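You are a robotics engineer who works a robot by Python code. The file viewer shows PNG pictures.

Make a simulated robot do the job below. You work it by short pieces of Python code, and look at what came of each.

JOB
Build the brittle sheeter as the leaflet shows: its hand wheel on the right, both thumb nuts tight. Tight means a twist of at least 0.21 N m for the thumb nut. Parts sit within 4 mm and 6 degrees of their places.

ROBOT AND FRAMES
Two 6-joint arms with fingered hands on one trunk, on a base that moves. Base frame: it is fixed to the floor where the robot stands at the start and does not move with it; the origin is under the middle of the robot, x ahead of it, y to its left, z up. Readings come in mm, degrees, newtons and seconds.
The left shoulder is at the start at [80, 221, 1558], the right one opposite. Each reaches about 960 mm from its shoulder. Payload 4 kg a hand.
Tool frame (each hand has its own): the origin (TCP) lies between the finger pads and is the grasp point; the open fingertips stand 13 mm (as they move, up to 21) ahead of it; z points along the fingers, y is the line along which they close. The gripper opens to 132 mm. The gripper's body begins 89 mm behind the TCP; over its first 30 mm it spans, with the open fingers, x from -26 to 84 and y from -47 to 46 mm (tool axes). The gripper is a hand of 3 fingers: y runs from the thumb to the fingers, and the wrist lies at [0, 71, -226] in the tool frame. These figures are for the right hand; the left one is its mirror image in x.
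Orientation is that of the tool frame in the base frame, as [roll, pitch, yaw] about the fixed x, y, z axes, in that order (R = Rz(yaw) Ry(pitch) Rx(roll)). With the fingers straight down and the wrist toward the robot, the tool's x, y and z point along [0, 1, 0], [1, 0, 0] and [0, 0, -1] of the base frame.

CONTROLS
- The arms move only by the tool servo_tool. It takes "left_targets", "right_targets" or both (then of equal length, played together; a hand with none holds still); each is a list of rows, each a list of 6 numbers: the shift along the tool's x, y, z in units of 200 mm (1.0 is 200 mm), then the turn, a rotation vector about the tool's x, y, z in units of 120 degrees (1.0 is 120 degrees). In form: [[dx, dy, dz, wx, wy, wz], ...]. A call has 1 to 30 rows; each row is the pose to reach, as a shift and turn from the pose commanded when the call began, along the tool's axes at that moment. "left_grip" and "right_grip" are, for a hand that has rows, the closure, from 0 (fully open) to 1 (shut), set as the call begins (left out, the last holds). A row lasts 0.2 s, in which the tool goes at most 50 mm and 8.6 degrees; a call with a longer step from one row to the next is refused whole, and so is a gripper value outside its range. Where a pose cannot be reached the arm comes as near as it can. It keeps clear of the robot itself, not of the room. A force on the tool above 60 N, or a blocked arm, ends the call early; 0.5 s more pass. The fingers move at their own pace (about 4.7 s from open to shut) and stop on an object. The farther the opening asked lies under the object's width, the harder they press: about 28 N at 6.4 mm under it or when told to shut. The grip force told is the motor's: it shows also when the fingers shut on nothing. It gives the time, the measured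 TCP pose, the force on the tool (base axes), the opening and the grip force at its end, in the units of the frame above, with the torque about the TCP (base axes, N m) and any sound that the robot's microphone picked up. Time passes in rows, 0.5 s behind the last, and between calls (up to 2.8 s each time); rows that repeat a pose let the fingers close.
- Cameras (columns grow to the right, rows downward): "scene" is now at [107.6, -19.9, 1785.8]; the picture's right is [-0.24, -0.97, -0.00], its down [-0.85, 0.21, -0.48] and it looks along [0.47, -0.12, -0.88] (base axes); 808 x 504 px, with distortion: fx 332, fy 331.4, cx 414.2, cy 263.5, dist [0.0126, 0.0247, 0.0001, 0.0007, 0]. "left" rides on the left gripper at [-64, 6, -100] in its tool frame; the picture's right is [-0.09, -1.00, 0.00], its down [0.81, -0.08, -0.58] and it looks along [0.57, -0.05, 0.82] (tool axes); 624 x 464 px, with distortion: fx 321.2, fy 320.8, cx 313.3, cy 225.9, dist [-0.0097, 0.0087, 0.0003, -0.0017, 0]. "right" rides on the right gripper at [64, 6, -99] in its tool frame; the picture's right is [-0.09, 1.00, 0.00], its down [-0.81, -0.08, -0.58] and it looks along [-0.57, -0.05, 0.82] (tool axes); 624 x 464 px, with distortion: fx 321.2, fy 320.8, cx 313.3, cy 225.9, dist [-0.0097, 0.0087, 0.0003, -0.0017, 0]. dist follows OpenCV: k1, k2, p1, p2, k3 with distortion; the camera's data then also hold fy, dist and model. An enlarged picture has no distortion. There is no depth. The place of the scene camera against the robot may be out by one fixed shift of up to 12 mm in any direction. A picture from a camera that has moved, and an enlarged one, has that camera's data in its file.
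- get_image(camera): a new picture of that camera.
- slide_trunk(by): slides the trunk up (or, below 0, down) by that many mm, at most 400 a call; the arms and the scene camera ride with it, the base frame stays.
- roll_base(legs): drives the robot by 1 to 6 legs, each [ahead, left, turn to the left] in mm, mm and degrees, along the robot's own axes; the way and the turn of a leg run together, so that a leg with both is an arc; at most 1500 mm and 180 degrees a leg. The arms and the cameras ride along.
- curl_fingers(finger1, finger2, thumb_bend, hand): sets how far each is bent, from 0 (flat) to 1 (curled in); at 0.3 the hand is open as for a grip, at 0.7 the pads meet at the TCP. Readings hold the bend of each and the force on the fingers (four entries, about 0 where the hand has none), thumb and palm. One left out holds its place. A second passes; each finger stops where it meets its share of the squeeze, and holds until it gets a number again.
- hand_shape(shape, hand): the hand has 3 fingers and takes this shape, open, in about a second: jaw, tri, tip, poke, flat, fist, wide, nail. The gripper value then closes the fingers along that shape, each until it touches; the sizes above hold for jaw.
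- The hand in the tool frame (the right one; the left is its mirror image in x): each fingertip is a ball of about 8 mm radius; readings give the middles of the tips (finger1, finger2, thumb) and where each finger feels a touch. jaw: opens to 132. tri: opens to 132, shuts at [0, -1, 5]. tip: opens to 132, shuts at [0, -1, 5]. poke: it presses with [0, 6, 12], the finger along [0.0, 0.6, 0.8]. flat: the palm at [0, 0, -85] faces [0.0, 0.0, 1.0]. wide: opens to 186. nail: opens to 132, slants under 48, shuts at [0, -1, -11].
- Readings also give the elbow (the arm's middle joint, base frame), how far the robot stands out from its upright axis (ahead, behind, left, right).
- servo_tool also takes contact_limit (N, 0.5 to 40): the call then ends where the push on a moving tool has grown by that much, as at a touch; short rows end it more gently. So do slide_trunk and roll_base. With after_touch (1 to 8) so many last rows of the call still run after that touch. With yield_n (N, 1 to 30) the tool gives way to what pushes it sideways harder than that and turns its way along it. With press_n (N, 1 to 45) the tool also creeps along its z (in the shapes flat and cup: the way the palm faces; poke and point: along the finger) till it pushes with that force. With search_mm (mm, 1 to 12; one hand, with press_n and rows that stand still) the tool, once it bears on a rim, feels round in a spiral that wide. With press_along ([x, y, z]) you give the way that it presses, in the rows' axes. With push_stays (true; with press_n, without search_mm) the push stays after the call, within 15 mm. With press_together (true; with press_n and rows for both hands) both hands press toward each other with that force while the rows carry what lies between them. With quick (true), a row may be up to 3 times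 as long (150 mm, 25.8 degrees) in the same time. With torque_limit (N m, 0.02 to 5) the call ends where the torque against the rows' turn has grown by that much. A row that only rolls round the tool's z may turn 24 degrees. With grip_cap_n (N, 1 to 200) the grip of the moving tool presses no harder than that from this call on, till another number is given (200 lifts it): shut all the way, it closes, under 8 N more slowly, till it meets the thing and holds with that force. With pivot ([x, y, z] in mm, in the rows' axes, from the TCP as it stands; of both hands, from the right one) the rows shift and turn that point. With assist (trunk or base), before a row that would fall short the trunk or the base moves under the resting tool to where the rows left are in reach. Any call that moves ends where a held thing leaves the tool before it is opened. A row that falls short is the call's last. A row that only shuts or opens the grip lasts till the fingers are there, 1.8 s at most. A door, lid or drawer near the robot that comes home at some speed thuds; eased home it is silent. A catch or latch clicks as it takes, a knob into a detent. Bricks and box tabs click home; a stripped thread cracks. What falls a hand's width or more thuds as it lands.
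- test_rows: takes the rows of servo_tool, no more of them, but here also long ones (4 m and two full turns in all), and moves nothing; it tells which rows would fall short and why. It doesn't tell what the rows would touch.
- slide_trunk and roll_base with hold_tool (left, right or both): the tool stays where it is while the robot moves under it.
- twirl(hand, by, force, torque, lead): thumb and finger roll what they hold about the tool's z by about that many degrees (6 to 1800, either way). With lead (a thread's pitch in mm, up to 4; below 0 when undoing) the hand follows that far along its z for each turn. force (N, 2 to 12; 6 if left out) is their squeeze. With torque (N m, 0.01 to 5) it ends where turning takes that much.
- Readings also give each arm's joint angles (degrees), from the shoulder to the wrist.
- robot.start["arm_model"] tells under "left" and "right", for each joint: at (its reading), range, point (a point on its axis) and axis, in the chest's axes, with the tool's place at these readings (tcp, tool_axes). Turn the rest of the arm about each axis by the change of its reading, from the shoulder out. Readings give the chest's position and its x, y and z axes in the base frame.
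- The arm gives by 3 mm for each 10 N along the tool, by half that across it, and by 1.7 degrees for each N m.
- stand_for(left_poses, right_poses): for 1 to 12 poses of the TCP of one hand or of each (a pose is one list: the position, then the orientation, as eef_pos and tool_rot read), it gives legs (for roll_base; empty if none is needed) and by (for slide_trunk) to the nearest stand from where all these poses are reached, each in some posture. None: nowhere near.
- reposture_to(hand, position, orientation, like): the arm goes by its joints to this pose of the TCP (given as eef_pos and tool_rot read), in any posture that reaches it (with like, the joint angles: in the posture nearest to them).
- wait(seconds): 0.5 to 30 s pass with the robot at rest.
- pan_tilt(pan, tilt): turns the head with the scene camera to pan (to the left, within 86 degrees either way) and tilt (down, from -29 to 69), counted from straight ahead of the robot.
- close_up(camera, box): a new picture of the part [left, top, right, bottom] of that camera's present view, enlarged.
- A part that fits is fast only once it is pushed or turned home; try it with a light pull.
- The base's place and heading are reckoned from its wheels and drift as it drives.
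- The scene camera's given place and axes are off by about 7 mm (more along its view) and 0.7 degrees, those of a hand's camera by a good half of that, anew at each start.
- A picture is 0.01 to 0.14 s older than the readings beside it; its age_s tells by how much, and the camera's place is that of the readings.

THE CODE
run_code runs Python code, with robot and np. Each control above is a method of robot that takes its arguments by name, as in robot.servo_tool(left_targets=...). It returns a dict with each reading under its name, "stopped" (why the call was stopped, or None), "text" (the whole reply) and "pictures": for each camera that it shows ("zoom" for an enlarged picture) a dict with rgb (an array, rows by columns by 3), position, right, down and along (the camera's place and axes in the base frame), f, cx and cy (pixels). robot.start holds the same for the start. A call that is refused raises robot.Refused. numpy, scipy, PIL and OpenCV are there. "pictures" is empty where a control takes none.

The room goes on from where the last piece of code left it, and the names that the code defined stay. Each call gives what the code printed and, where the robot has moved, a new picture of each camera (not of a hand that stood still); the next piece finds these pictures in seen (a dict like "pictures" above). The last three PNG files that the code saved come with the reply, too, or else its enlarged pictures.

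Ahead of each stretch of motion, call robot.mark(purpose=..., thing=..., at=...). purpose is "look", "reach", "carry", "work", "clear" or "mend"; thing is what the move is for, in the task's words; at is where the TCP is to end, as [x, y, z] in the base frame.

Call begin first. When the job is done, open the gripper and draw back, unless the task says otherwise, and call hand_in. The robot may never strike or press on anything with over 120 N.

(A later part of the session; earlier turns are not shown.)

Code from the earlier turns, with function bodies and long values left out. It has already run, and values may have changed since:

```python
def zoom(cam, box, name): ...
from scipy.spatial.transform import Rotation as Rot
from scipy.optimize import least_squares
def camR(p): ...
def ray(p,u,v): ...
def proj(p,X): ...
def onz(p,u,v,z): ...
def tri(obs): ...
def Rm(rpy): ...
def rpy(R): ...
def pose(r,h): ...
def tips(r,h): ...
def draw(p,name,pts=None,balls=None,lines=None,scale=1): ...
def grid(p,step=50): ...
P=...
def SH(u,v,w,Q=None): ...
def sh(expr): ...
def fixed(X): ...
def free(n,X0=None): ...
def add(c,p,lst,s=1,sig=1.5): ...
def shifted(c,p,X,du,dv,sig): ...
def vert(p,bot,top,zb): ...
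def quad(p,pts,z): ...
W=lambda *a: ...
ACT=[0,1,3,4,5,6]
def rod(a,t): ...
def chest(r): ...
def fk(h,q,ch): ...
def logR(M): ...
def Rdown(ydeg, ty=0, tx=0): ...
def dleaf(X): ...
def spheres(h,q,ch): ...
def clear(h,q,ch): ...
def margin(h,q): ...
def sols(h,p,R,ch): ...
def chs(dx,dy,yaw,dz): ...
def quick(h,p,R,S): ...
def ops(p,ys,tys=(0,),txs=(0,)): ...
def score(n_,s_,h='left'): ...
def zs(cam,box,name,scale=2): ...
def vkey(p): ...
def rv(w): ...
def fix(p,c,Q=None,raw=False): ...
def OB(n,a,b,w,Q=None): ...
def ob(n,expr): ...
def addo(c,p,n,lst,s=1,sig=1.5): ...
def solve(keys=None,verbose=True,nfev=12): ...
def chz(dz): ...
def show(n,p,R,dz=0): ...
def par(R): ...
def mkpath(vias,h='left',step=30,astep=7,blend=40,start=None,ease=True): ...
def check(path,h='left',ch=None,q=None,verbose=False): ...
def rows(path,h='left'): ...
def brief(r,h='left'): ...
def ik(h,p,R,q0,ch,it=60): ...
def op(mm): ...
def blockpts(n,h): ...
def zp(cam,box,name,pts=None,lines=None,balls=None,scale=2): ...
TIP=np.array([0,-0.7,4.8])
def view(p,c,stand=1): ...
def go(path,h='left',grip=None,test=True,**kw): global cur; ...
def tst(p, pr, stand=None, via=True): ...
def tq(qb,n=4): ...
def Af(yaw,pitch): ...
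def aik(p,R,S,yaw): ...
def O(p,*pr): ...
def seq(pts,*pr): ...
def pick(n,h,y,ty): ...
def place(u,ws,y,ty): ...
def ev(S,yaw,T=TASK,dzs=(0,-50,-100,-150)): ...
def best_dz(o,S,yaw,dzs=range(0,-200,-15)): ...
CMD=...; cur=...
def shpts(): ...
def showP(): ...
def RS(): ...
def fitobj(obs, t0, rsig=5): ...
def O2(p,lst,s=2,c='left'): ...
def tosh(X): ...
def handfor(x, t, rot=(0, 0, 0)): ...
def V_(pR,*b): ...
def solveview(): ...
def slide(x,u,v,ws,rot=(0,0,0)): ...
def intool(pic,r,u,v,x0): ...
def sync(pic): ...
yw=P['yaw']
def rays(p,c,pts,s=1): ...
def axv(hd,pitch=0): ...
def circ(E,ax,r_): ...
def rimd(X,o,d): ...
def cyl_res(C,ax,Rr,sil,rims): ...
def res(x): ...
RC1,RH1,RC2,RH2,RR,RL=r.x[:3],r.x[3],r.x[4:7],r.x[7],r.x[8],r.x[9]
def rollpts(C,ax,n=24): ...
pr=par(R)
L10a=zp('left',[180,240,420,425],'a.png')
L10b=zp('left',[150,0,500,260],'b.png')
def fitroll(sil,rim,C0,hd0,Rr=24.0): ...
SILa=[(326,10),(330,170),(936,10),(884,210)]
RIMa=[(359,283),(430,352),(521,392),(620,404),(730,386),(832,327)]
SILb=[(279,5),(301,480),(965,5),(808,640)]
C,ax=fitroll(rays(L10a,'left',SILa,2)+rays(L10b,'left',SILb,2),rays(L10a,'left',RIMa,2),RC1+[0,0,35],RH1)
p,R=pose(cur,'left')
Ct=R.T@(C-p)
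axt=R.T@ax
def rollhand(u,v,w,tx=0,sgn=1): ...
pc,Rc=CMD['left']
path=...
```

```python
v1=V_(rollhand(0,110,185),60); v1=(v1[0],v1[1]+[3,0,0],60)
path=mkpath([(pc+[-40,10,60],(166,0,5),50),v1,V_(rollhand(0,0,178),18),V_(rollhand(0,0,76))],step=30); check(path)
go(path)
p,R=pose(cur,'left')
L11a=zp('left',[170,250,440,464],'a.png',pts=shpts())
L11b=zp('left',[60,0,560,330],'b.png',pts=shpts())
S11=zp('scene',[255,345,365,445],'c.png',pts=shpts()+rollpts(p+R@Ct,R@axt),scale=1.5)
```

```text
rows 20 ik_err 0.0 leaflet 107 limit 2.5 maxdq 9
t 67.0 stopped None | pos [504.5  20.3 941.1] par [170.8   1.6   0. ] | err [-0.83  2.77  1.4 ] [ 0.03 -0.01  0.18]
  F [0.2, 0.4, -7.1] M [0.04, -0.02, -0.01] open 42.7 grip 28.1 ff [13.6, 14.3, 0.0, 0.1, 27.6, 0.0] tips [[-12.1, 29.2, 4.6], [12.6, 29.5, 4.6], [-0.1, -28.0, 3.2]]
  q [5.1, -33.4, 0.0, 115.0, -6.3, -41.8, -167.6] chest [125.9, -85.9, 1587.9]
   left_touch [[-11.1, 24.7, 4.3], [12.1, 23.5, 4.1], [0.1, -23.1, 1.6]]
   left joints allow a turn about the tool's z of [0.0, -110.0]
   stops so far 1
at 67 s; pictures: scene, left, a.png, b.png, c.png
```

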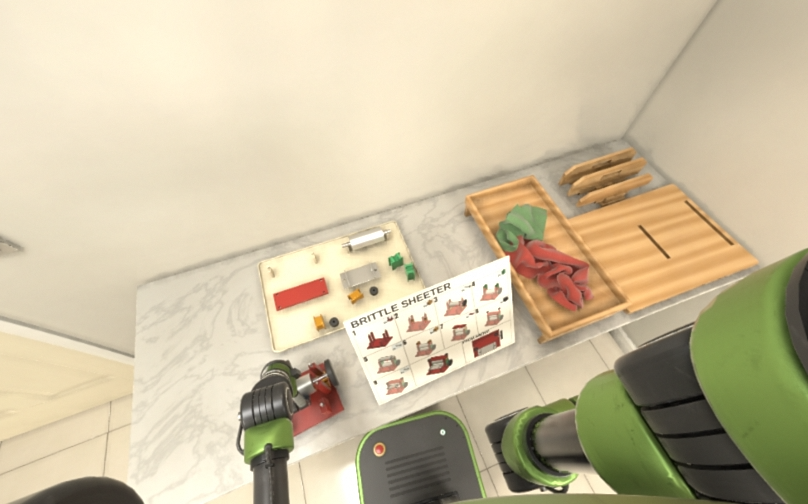

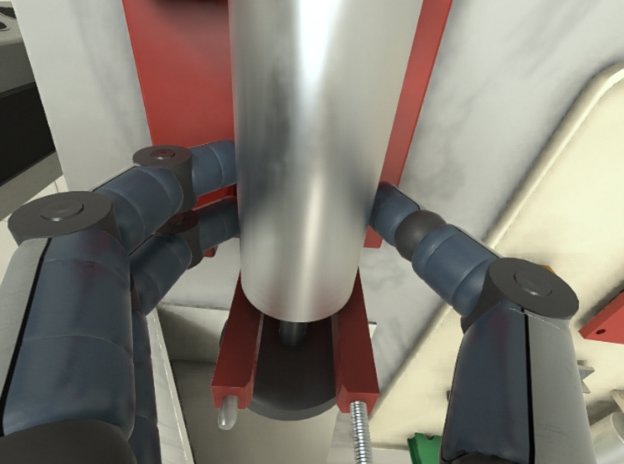

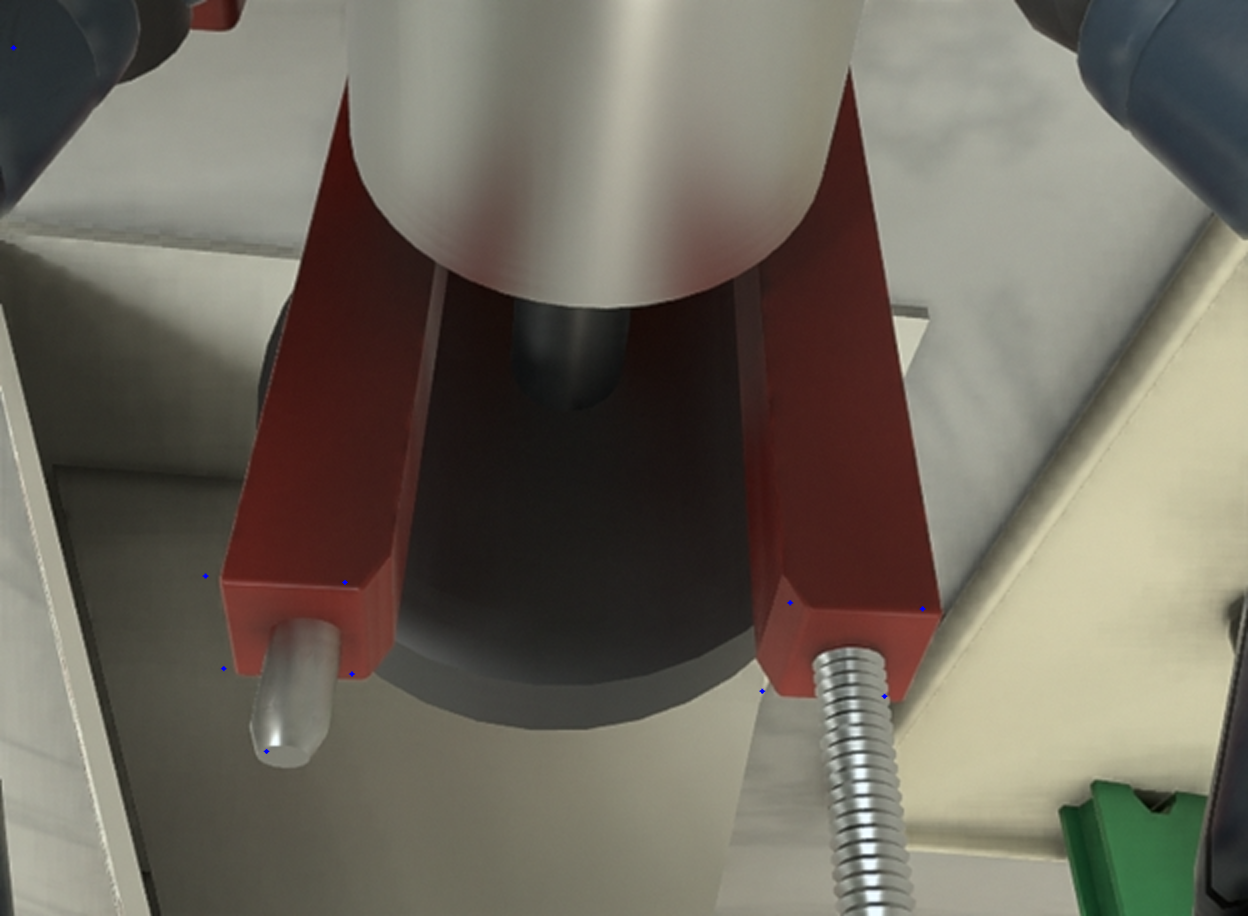

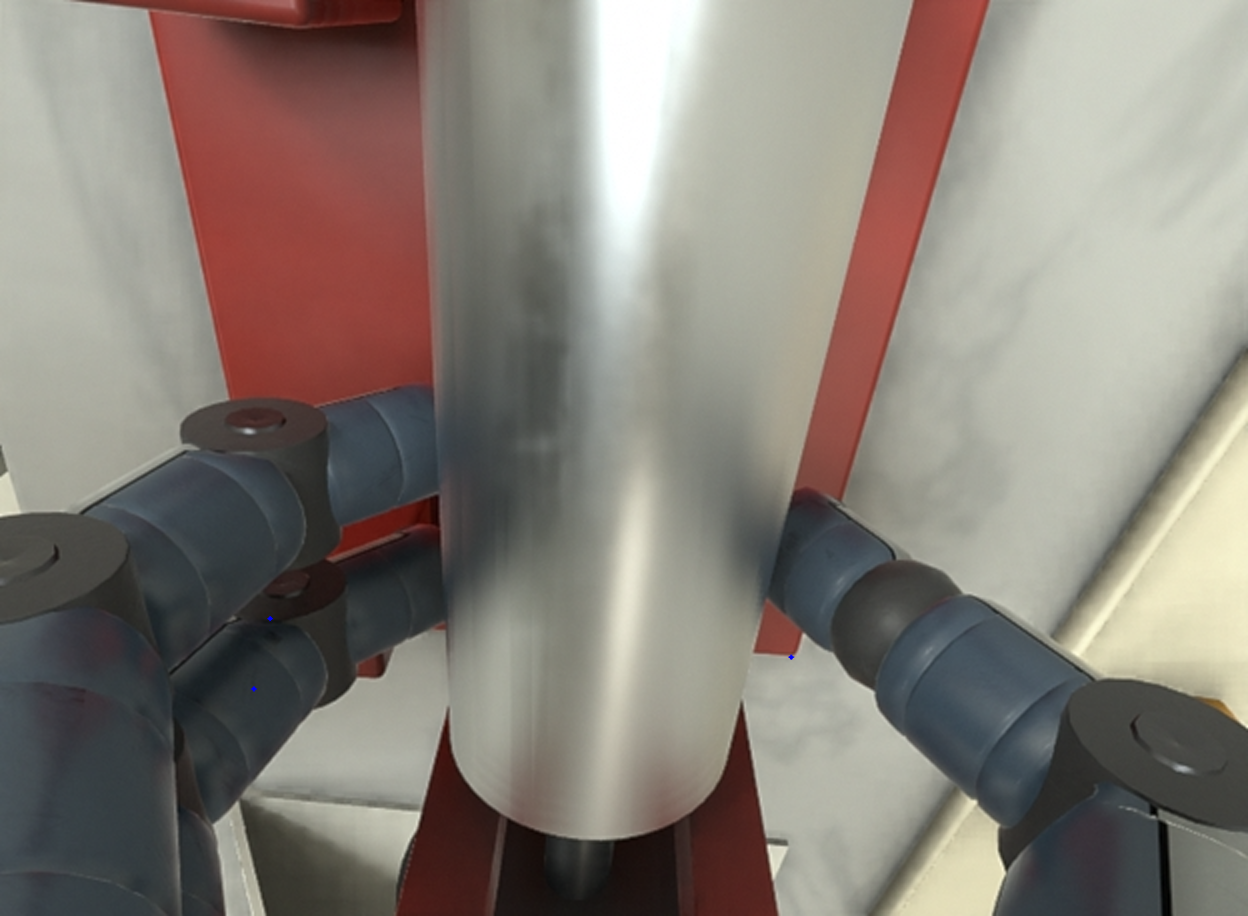

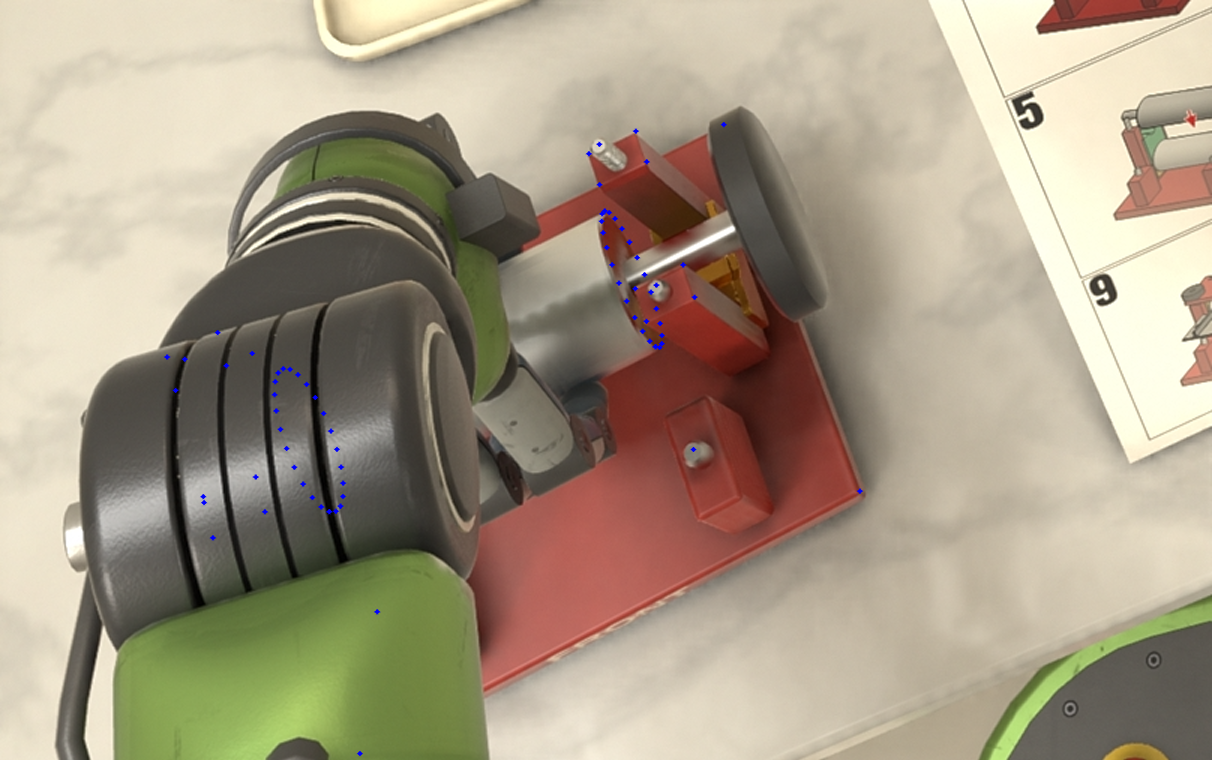

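```python
addo('left',L11a,None,[('U-pw,-Vo,H',221,580),('U-pw,-Vc,H',361,587),('U+pw,-Vo,H',238,674),('U+pw,-Vc,H',367,679),('U-pw,Vc,H',806,608),('U-pw,Vo,H',941,614),('U+pw,Vc,H',778,695),('U+pw,Vo,H',901,701),('U,-Vp,Hp',286,756)],2,1)
addo('left',L11b,None,[('Bu,Bb,hb',797,655)],2,1)
solveview()
S11b=zp('scene',[295,355,345,392],'a.png',scale=1.5)
```

```text
x0=507.70 y0=32.10 z0=863.43 yaw=-9.56 U=67.92 pw=7.87 Vi=15.90 hs=19.93 H=123.46 Hp=132.74 Hs=145.60 left_t0=1.94 left_r0=0.13 left_t1=4.95 left_r1=0.31 left_t2=0.31 left_r2=0.09 tt=3.30
view v12 [-1.37  0.07 -0.44 -0.03  0.01 -0.04]
res [[0.3, 0.4], [0.2, 0.1], [0.3, -0.4], [0.0, -0.3], [0.8, -0.3], [-0.4, -0.3], [0.1, 0.2], [-0.1, -0.2], [-1.4, 0.4], [-0.3, 1.2]]
at 67 s; pictures: a.png
```

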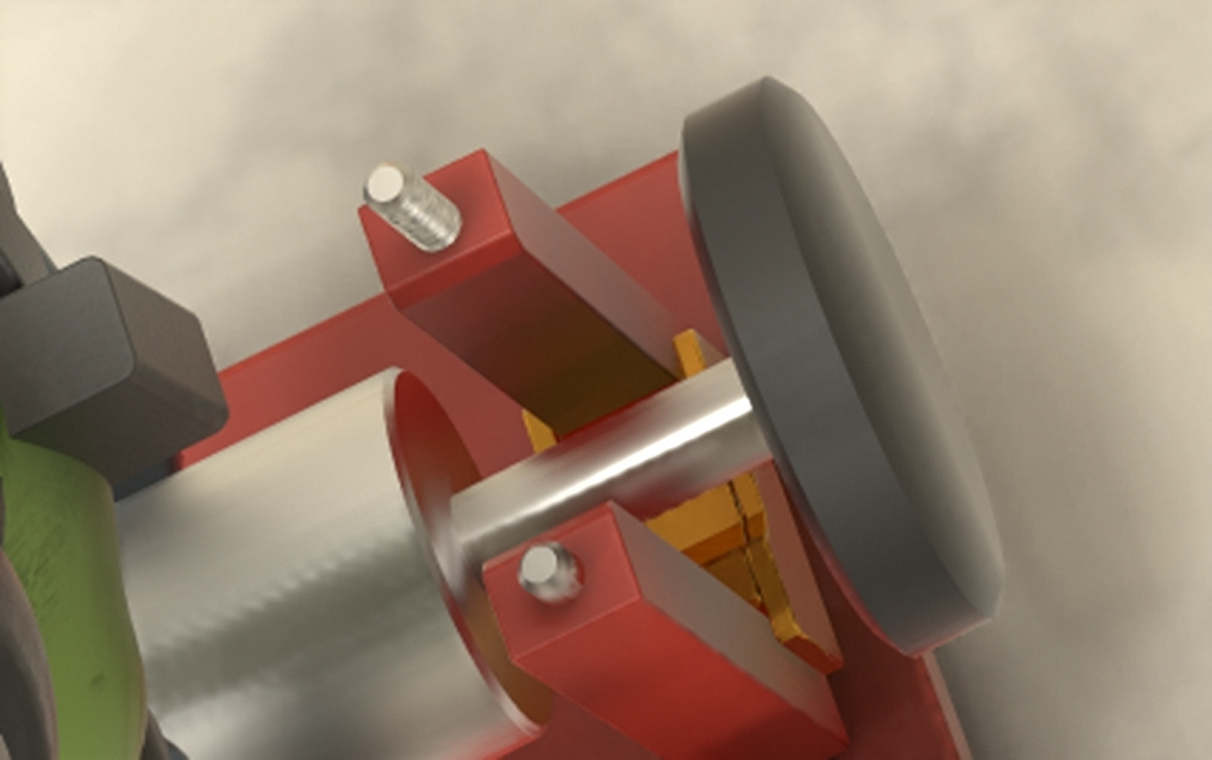

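```python
addo('scene',S11b,None,[('U,Vp,Hs',384,183),('U,-Vp,Hp',539,562),('U-pw,Vo,H',358,209),('U+pw,Vo,H',485,148),('U+pw,Vc,H',514,232),('U-pw,Vc,H',387,293),('U-pw,-Vc,H',482,566),('U+pw,-Vc,H',611,503),('U+pw,-Vo,H',642,596),('U-pw,-Vo,H',511,660)],1.5,1)
solveview()
sil=rays(L11a,'left',[(346,10),(349,100),(864,10),(835,120)],2)+rays(L11b,'left',[(418,40),(434,380),(913,5),(795,490)],2)+rays(S11b,'scene',[(185,457),(385,373)],1.5)
rim=rays(L11a,'left',[(380,215),(440,265),(517,298),(605,308),(680,298),(760,261)],2)+rays(S11b,'scene',[(384,400),(397,477),(430,565),(470,655),(510,720)],1.5)
for Rr in (23.7,24,24.3):
    C,ax=fitroll(sil,rim,SH(0,0,76),yw-90,Rr); print(Rr,tosh(C),RS().T@ax*57.3)
```

```text
x0=507.70 y0=32.10 z0=863.43 yaw=-9.56 U=67.92 pw=7.87 Vi=15.90 hs=19.93 H=123.46 Hp=132.74 Hs=145.60 left_t0=1.94 left_r0=0.13 left_t1=4.95 left_r1=0.31 left_t2=0.31 left_r2=0.09 tt=3.30
view v13 [-0.22 -0.15  0.39 -0.02 -0.04  0.01]
res [[1.0, -0.2], [0.0, 0.2], [-0.3, -0.5], [-0.7, -0.5], [-0.6, -1.3], [-0.6, -0.9], [0.2, 3.9], [0.2, 3.3], [0.0, -0.8], [0.9, -0.2]]
roller [506.65  35.87 943.03 -99.63  -0.17] [ 0.08  0.22  0.08 -0.03 -0.05  0.03 -0.33  0.08  1.17 -0.25  0.32 -0.   -0.06 -0.18 -0.18 -0.12  0.19 -0.13  0.15  0.05 -0.06]
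23.7 [-3.55 -1.67 79.6 ] [57.3  -0.07 -0.17]
roller [506.63  35.64 942.04 -99.68   0.42] [-0.11 -0.01 -0.03 -0.17 -0.   -0.02 -0.28  0.03  1.08 -0.39  0.24  0.03  0.03 -0.08 -0.09 -0.12  0.12 -0.14  0.15  0.02 -0.12]
24 [-3.32 -1.64 78.62] [57.3  -0.13  0.42]
roller [506.61  35.4  941.06 -99.74   1.02] [-0.31 -0.23 -0.15 -0.31  0.05 -0.08 -0.24 -0.03  0.99 -0.54  0.17  0.06  0.12  0.03 -0.01 -0.12  0.06 -0.16  0.15 -0.01 -0.17]
24.3 [-3.08 -1.62 77.63] [57.29 -0.18  1.02]
at 67 s; pictures: none, as the robot has not moved
```

```python
x=np.array([-3.4,-1.65,79,0,0,-0.1])
ws=[76.5,74,72,70,68,66,63,60,56,53,51,49,47.5,46.5,45.5,44.5,43.7]
path=slide(x,0,0,ws); path[0]=handfor(x,(-1,-0.5,77))
go(path,contact_limit=6);
```

```text
t 71.2 stopped stopped in row 17 (left hand): the force on the tool changed by as much as was asked; the commanded pose now lies on the row's line, as far along as the tool got | pos [505.8  13.7 908.4] par [170.8   1.6  -0.1] | err [-0.21 -1.58  3.3 ] [0.04 0.09 0.02]
  F [-1.0, -0.2, -4.1] M [0.08, 0.0, -0.03] open 42.8 grip 29.1 ff [13.9, 14.8, 0.0, 0.1, 28.3, 0.0] tips [[-12.1, 29.2, 4.6], [12.6, 29.5, 4.6], [-0.1, -28.0, 3.2]]
  q [3.5, -31.5, 0.0, 108.4, -8.6, -37.5, -164.2] chest [125.7, -85.9, 1587.8]
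   left_touch [[-11.0, 25.0, 4.0], [12.5, 24.1, 4.3], [-0.6, -22.9, 1.9]]
   left joints allow a turn about the tool's z of [0.0, -130.0]
   stops so far 1
   stopped in row 17 (left hand) the force on the tool changed by as much as was asked; the commanded pose now lies on the row's line, as far along as the tool got
at 71 s; pictures: scene, left
```

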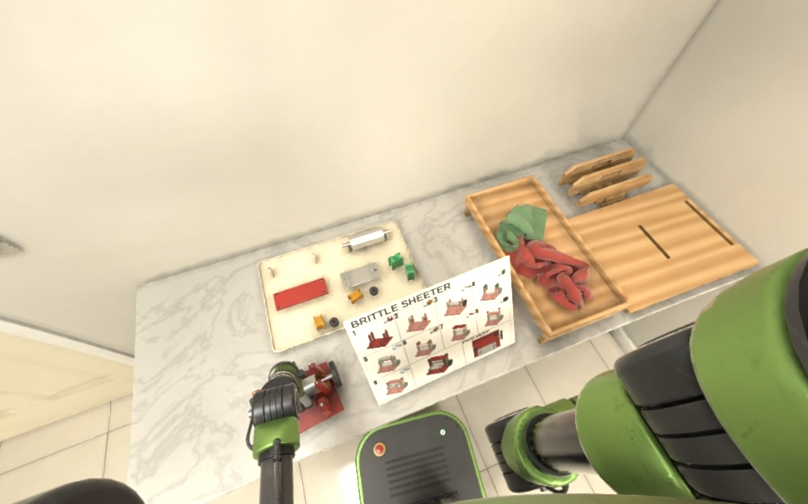

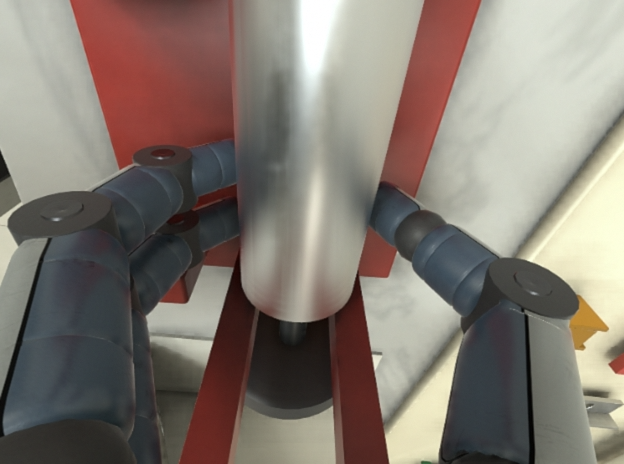

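```python
robot.mark(purpose='clear',thing='roller with the hand wheel',at=SH(15,0,165).round(0).tolist())
go([CMD['left']]*2,grip=op(57))
def qs(p,pr,flip=False,ch=None):
    ch=ch or chest(cur); S=fk('left',[0]*7,ch)[2][1]; byaw=np.degrees(np.arctan2(ch[1][1,0],ch[1][0,0]))
    q=aik(np.array(p,float),Rdown(*pr),S,byaw)[0]
    if flip: q=np.array([*q[:4],q[4]-180*np.sign(q[4]),-q[5],q[6]-180*np.sign(q[6])])
    q,e=ik('left',np.array(p,float),Rdown(*pr),q,ch); assert e<1,(q,e); return q
def jpath(Q,n,ch=None):
    ch=ch or chest(cur); Q=np.array(Q); out=[]
    for t in np.linspace(0,len(Q)-1,n+1)[1:]:
        i=min(int(t),len(Q)-2); q=Q[i]+(t-i)*(Q[i+1]-Q[i]); p,R,_,_=fk('left',q,ch); out.append((p,Rot.from_matrix(R).as_matrix(),q))
    return out
yg=P['g2_a']+90; TY=-9; R_=Rdown(yg,TY); GG=OB('g2',0,0,40)-R_@TIP
print(qs(GG,(yg,TY,0),True),clear('left',qs(GG,(yg,TY,0),True),chest(cur)))
qA=qs([600,-15,1025],(171,0,8)); qB=qs([690,-350,1010],(yg+5,TY,0),True)
for p_,R2,q in jpath([qA,qB],12): print(p_.round(0),par(R2).round(0),q[ACT].round(0),round(clear('left',q,chest(cur))))
```

```text
t 72.6 stopped None | pos [505.5  14.1 908.1] par [170.6   1.9   0. ] | err [-0.3  0.4 -0.3] [-0.31 -0.05 -0.2 ]
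  F [0.0, 0.1, -0.6] M [0.0, 0.01, -0.01] open 56.3 grip 0.1 ff [0.1, 0.0, 0.1, 0.0, 0.1, 0.1] tips [[-12.5, 35.9, 5.3], [11.5, 35.2, 4.6], [-0.2, -37.1, 4.6]]
  q [3.8, -31.6, 0.0, 108.4, -8.2, -37.2, -164.7] chest [125.4, -86.1, 1587.9]
   left_mean force [-0.29, -0.03, -0.63]
   right_mean force [0.0, -0.11, -0.19]
   left joints allow a turn about the tool's z of [0.0, -130.0]
   stops so far 1
[ -28.14   33.1     0.     35.23 -137.46   48.43  -87.85] 31.016518767888897
[ 663.  -25. 1040.] [172.  -3.  20.] [  -1.  -19.  116.  -23.  -42. -156.] 118
[ 717.  -48. 1064.] [171.  -5.  31.] [  -2.  -15.  112.  -34.  -32. -149.] 103
[ 760.  -83. 1091.] [167.  -7.  41.] [  -4.  -11.  107.  -46.  -22. -141.] 90
[ 789. -130. 1117.] [161. -10.  49.] [  -6.   -7.  103.  -57.  -12. -134.] 81
[ 803. -186. 1135.] [152. -14.  55.] [  -8.   -3.   98.  -68.   -2. -126.] 69
[ 803. -244. 1142.] [142. -19.  57.] [  -9.    1.   94.  -79.    8. -119.] 62
[ 791. -298. 1136.] [129. -23.  54.] [ -11.    5.   89.  -90.   18. -112.] 54
[ 771. -343. 1117.] [115. -26.  48.] [ -13.    9.   84. -101.   28. -104.] 51
[ 747. -372. 1089.] [101. -26.  38.] [ -14.   13.   80. -112.   38.  -97.] 50
[ 724. -382. 1057.] [ 88. -23.  26.] [ -16.   17.   75. -123.   49.  -89.] 52
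[ 704. -374. 1028.] [ 78. -17.  13.] [ -18.   21.   71. -134.   59.  -82.] 59
[ 690. -350. 1010.] [73. -9. -0.] [ -19.   25.   66. -145.   69.  -75.] 67
at 73 s; pictures: scene, left
```

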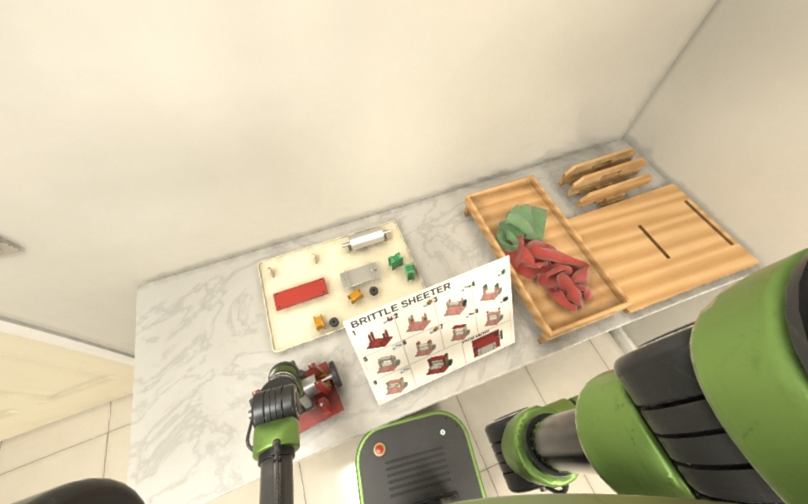

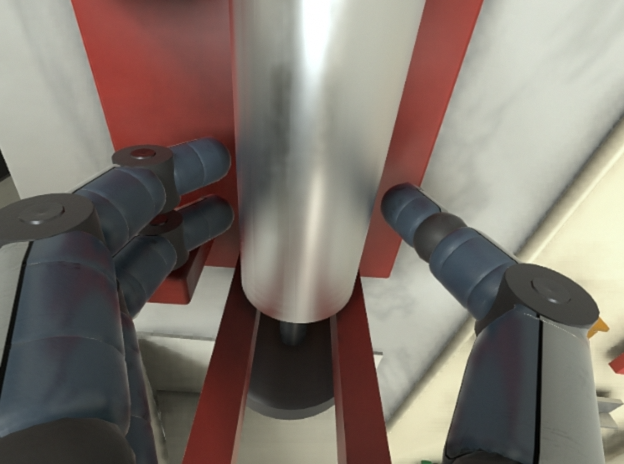

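```python
A=([645,-25,1030],(171,-2,24)); B=([672,-392,1000],(75,-13,10))
qA=qs(*A); qB=qs(*B,True); jp=jpath([qA,qB],12); d=np.subtract(B[0],A[0]); d=d/np.linalg.norm(d)
dev=max(np.linalg.norm(np.cross(p_-A[0],d)) for p_,_,_ in jp); cl=min(clear('left',q,chest(cur)) for _,_,q in jp); print('dev',dev,'clear',cl)
assert dev<170 and cl>30
p,R=CMD['left']; pr=par(R)
path=mkpath([(p+[0,0,80],pr+[1,0,0],30),A],step=32); check(path)
robot.mark(purpose='reach',thing='green middle block',at=GG.round(0).tolist())
go(path)
def repost(p,pr,q):
    global cur
    R=Rdown(*pr); cur=robot.reposture_to(hand='left',position=[float(a) for a in p],orientation=rpy(R).tolist(),like=[float(a) for a in q]); CMD['left']=(np.array(p,float),R); brief(cur)
    CMD['left']=pose(cur,'left')
if not cur['stopped']:
    repost(*B,qB)
    path=mkpath([(GG+[4,2,62],(yg+1,TY,2),25),(GG+[0,0,36],(yg,TY,0))],step=16); check(path)
    go(path,grip=op(36))
    L12a=zp('left',[130,70,430,290],'a.png',pts=blockpts('g2','hG')+blockpts('g1','hG'))
    S12=zp('scene',[245,350,355,450],'b.png',pts=shpts()+rollpts(SH(0,0,46),RS()[:,0]),scale=1.5)
```

```text
dev 135.62368948706248 clear 26.346322620228335
Traceback (most recent call last):
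  File "code68", line 5, in <module>
    assert dev<170 and cl>30
           ^^^^^^^^^^^^^^^^^
AssertionError
at 73 s; pictures: none, as the robot has not moved
```

```python
A=([675,-25,1040],(171,-2,22)); B=([688,-388,1012],(75,-13,9))
qA=qs(*A); qB=qs(*B,True); jp=jpath([qA,qB],12); d=np.subtract(B[0],A[0]); d=d/np.linalg.norm(d)
dev=max(np.linalg.norm(np.cross(p_-A[0],d)) for p_,_,_ in jp); cl=min(clear('left',q,chest(cur)) for _,_,q in jp); print('dev',dev,'clear',cl)
assert dev<170 and cl>30
p,R=CMD['left']; pr=par(R)
path=mkpath([(p+[0,0,80],pr+[1,0,0],30),A],step=32); check(path)
robot.mark(purpose='reach',thing='green middle block',at=GG.round(0).tolist())
go(path)
def repost(p,pr,q):
    global cur
    R=Rdown(*pr); cur=robot.reposture_to(hand='left',position=[float(a) for a in p],orientation=rpy(R).tolist(),like=[float(a) for a in q]); CMD['left']=(np.array(p,float),R); brief(cur)
    CMD['left']=pose(cur,'left')
if not cur['stopped']:
    repost(*B,qB)
    path=mkpath([(GG+[4,2,62],(yg+1,TY,2),25),(GG+[0,0,36],(yg,TY,0))],step=16); check(path)
    go(path,grip=op(36))
    L12a=zp('left',[130,70,430,290],'a.png',pts=blockpts('g2','hG')+blockpts('g1','hG'))
    S12=zp('scene',[245,350,355,450],'b.png',pts=shpts()+rollpts(SH(0,0,46),RS()[:,0]),scale=1.5)
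```

```text
dev 161.44933507724704 clear 44.138365531439476
rows 10 ik_err 0.0 leaflet 120 limit 8.3 maxdq 5
t 75.3 stopped None | pos [ 677.3  -23.1 1041.8] par [171.1  -1.9  21.8] | err [2.3 1.9 1.8] [-0.07  0.21  0.11]
  F [0.4, -0.2, 0.8] M [-0.01, -0.02, 0.0] open 56.2 grip 0.2 ff [0.1, 0.0, 0.1, 0.1, 0.0, 0.0] tips [[-12.5, 35.9, 5.3], [11.5, 35.2, 4.6], [-0.2, -37.1, 4.6]]
  q [2.3, -18.7, 0.0, 115.8, -18.8, -37.2, -160.9] chest [125.8, -86.3, 1587.9]
   left joints allow a turn about the tool's z of [0.0, -120.0]
   stops so far 1
t 79.3 stopped None | pos [ 688.3 -387.2 1012.4] par [ 75.  -13.1   9. ] | err [0.3 0.8 0.4] [-0.03 -0.1  -0.  ]
  F [0.4, -0.1, -0.4] M [0.01, 0.02, -0.01] open 56.2 grip 0.0 ff [0.0, 0.1, 0.0, 0.0, 0.1, 0.0] tips [[-12.5, 35.9, 5.3], [11.5, 35.2, 4.6], [-0.2, -37.1, 4.6]]
  q [-20.2, 23.2, 0.0, 66.7, -137.0, 60.6, -79.6] chest [127.2, -86.6, 1587.2]
   stops so far 1
rows 8 ik_err 0.2 leaflet 39 limit 21.5 maxdq 3
t 81.5 stopped None | pos [ 630.5 -412.8  947.4] par [67.9 -8.7  0.3] | err [ 2.58 -1.49 -0.06] [-0.16  0.39  0.19]
  F [0.1, 0.7, 1.2] M [0.01, -0.03, 0.0] open 35.9 grip 0.1 ff [0.1, 0.0, 0.0, 0.0, 0.0, 0.1] tips [[-11.9, 25.6, 5.0], [11.9, 26.4, 5.4], [0.6, -26.9, 3.5]]
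  q [-28.0, 28.0, 0.0, 51.0, -142.3, 56.5, -79.3] chest [127.1, -86.8, 1587.2]
   left joints allow a turn about the tool's z of [40.0, -30.0]
   stops so far 1
at 82 s; pictures: scene, left, a.png, b.png
```

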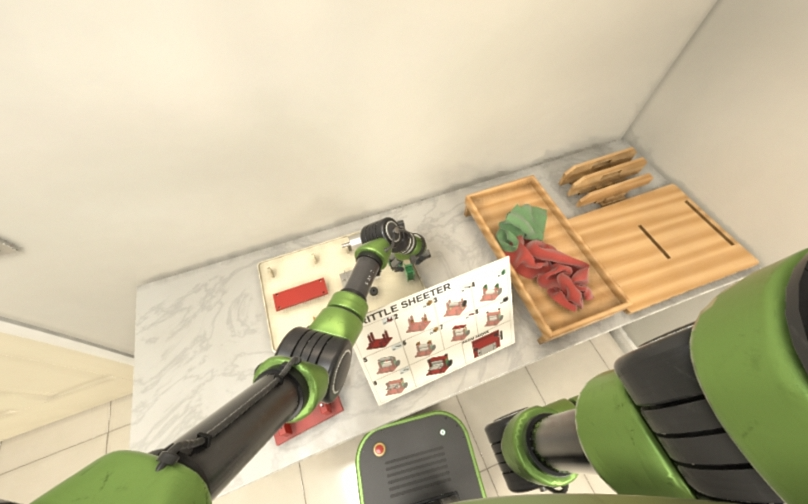

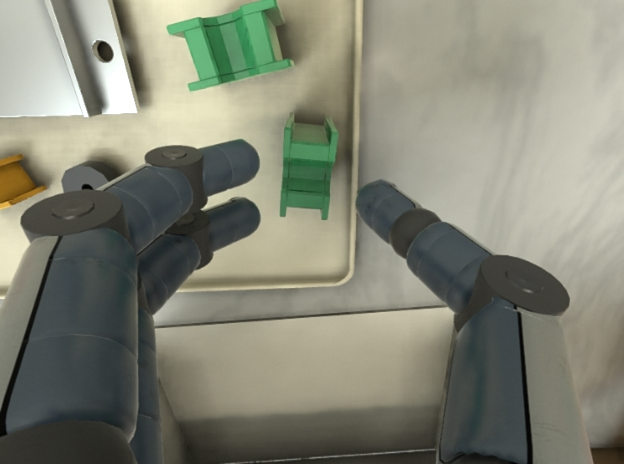

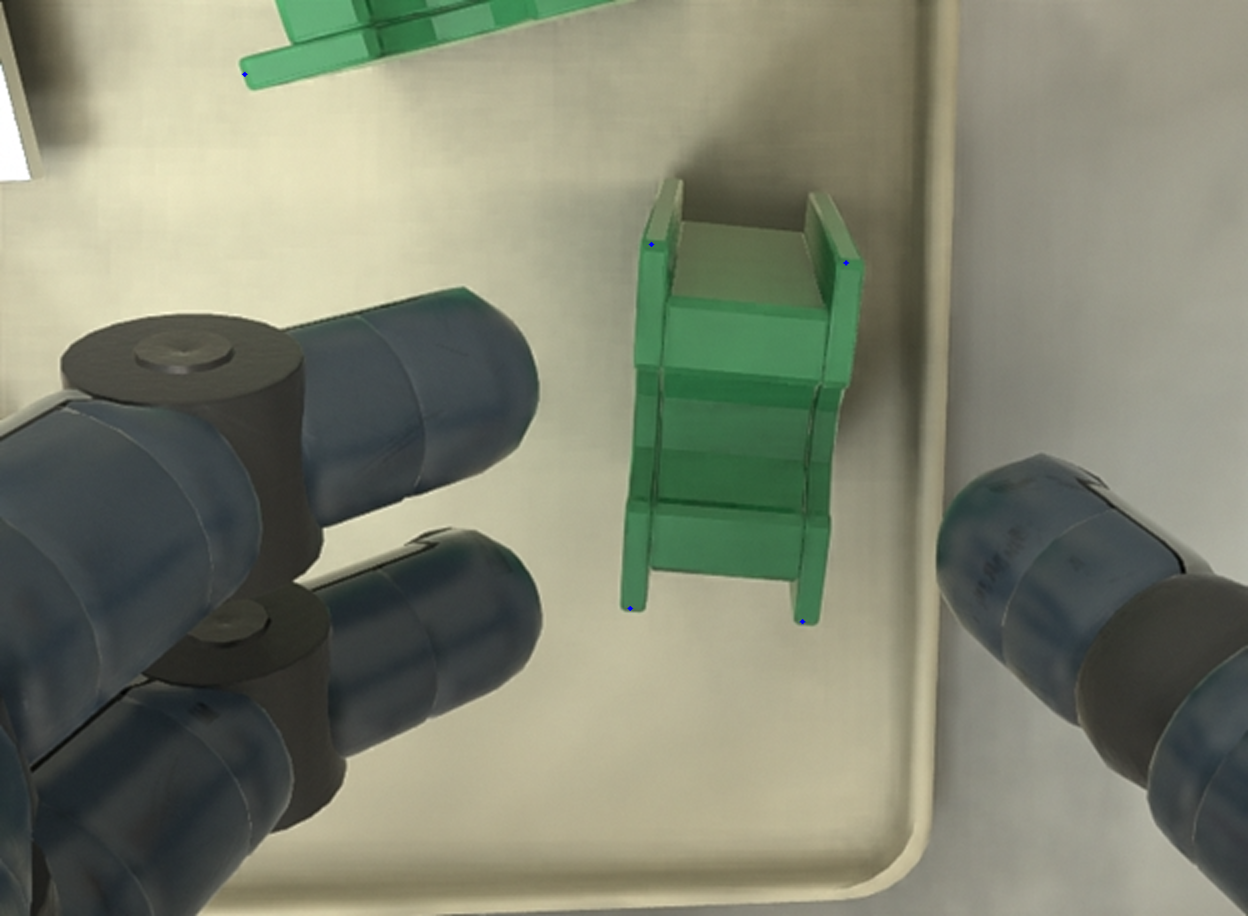

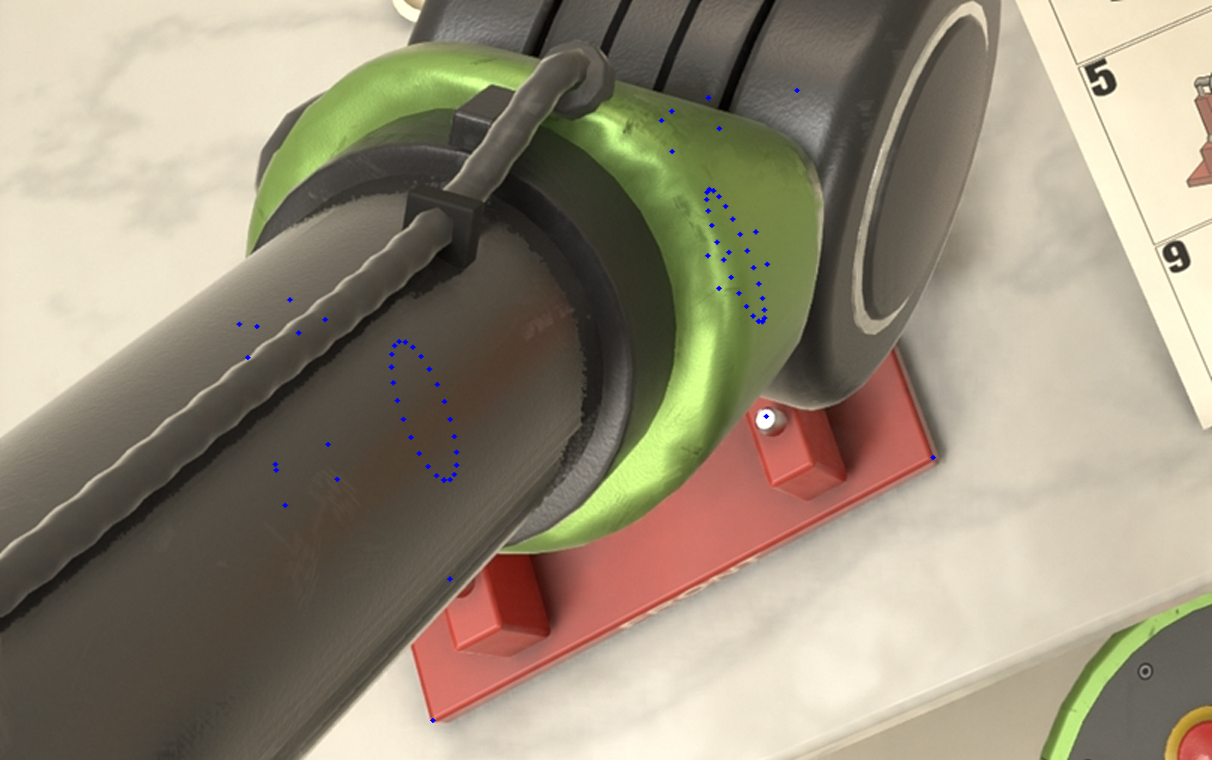

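```python
CMD['left']=pose(cur,'left'); TIP=np.array([0,-0.7,4.6])
R_=Rdown(yg,TY); GG=OB('g2',0,0,42.3)-R_@TIP
path=mkpath([(GG,(yg,TY,0))],step=12); check(path)
go(path)
assert not cur['stopped'] and max(cur['left_finger forces'])<1
go([CMD['left']]*4,grip=1,grip_cap_n=18)
assert 17<cur['left_opening']<24
yp=yw+90; Hv=SH(P['U'],0,200)
path=mkpath([(GG+[0,0,75],(yg,TY,0),25),([670,-280,1040],(yg+4,TY,0),70),([635,-65,1085],(yp,TY,0),90),(Hv,(yp,TY,0))],step=34); check(path)
robot.mark(purpose='carry',thing='green middle block',at=SH(P['U'],0,93).round(0).tolist())
go(path)
L13a=zp('left',[205,105,415,265],'a.png')
L13b=zp('left',[215,35,405,175],'b.png',pts=shpts())
L13c=zp('left',[0,10,280,215],'c.png',pts=shpts()+rollpts(SH(0,0,46),RS()[:,0]))
```

```text
rows 5 ik_err 0.2 leaflet 30 limit 22.5 maxdq 3
t 83.1 stopped None | pos [ 625.7 -411.2  915.8] par [67.4 -9.1 -0.2] | err [-2.25  0.12  2.23] [ 0.14 -0.17 -0.23]
  F [-0.5, -0.5, 0.0] M [-0.01, 0.0, -0.01] open 35.9 grip 0.1 ff [0.0, 0.0, 0.0, 0.1, 0.1, 0.0] tips [[-11.9, 25.6, 5.0], [11.9, 26.4, 5.4], [0.6, -26.9, 3.5]]
  q [-28.5, 30.3, 0.0, 41.2, -139.4, 50.4, -85.2] chest [127.1, -87.0, 1587.2]
   left joints allow a turn about the tool's z of [20.0, -40.0]
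   stops so far 1
t 84.8 stopped None | pos [ 625.6 -411.1  915.8] par [67.4 -9.1 -0.2] | err [-1.68  0.18  1.56] [ 0.1  -0.12 -0.16]
  F [-0.9, 0.3, 1.0] M [-0.03, 0.0, 0.03] open 20.3 grip 12.3 ff [5.5, 6.6, 0.1, 0.0, 11.8, 0.1] tips [[-12.4, 16.6, 4.7], [11.6, 17.5, 4.6], [0.5, -16.8, 3.3]]
  q [-28.5, 30.3, 0.0, 41.2, -139.4, 50.5, -85.2] chest [127.1, -87.0, 1587.2]
   left_mean force [-0.12, 0.16, -0.07]
   left_touch [[-11.2, 11.2, 4.7], [12.0, 12.4, 5.1], [1.2, -10.9, 4.9]]
   right_mean force [-0.03, 0.2, -0.07]
   left joints allow a turn about the tool's z of [20.0, -40.0]
   stops so far 1
rows 19 ik_err 0.0 leaflet 32 limit 14.4 maxdq 9
t 89.6 stopped None | pos [ 494.7  -35.9 1062.7] par [80.5 -8.9 -0.1] | err [-1.72 -1.02 -0.73] [ 0.11  0.08 -0.02]
  F [0.7, 0.6, -0.6] M [-0.05, 0.02, -0.03] open 15.0 grip 18.4 ff [6.8, 7.0, 0.0, 0.0, 16.5, 0.1] tips [[-11.6, 11.9, 4.5], [12.1, 13.4, 4.1], [0.0, -13.8, 3.2]]
  q [9.1, -29.1, 0.0, 132.7, -140.8, 90.8, -83.8] chest [126.7, -86.9, 1587.4]
   left_touch [[-10.4, 7.8, 5.7], [11.7, 9.4, 6.2], [-3.6, -14.1, 11.3]]
   left joints allow a turn about the tool's z of [30.0, -50.0]
   stops so far 1
at 90 s; pictures: scene, left, a.png, b.png, c.png
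```

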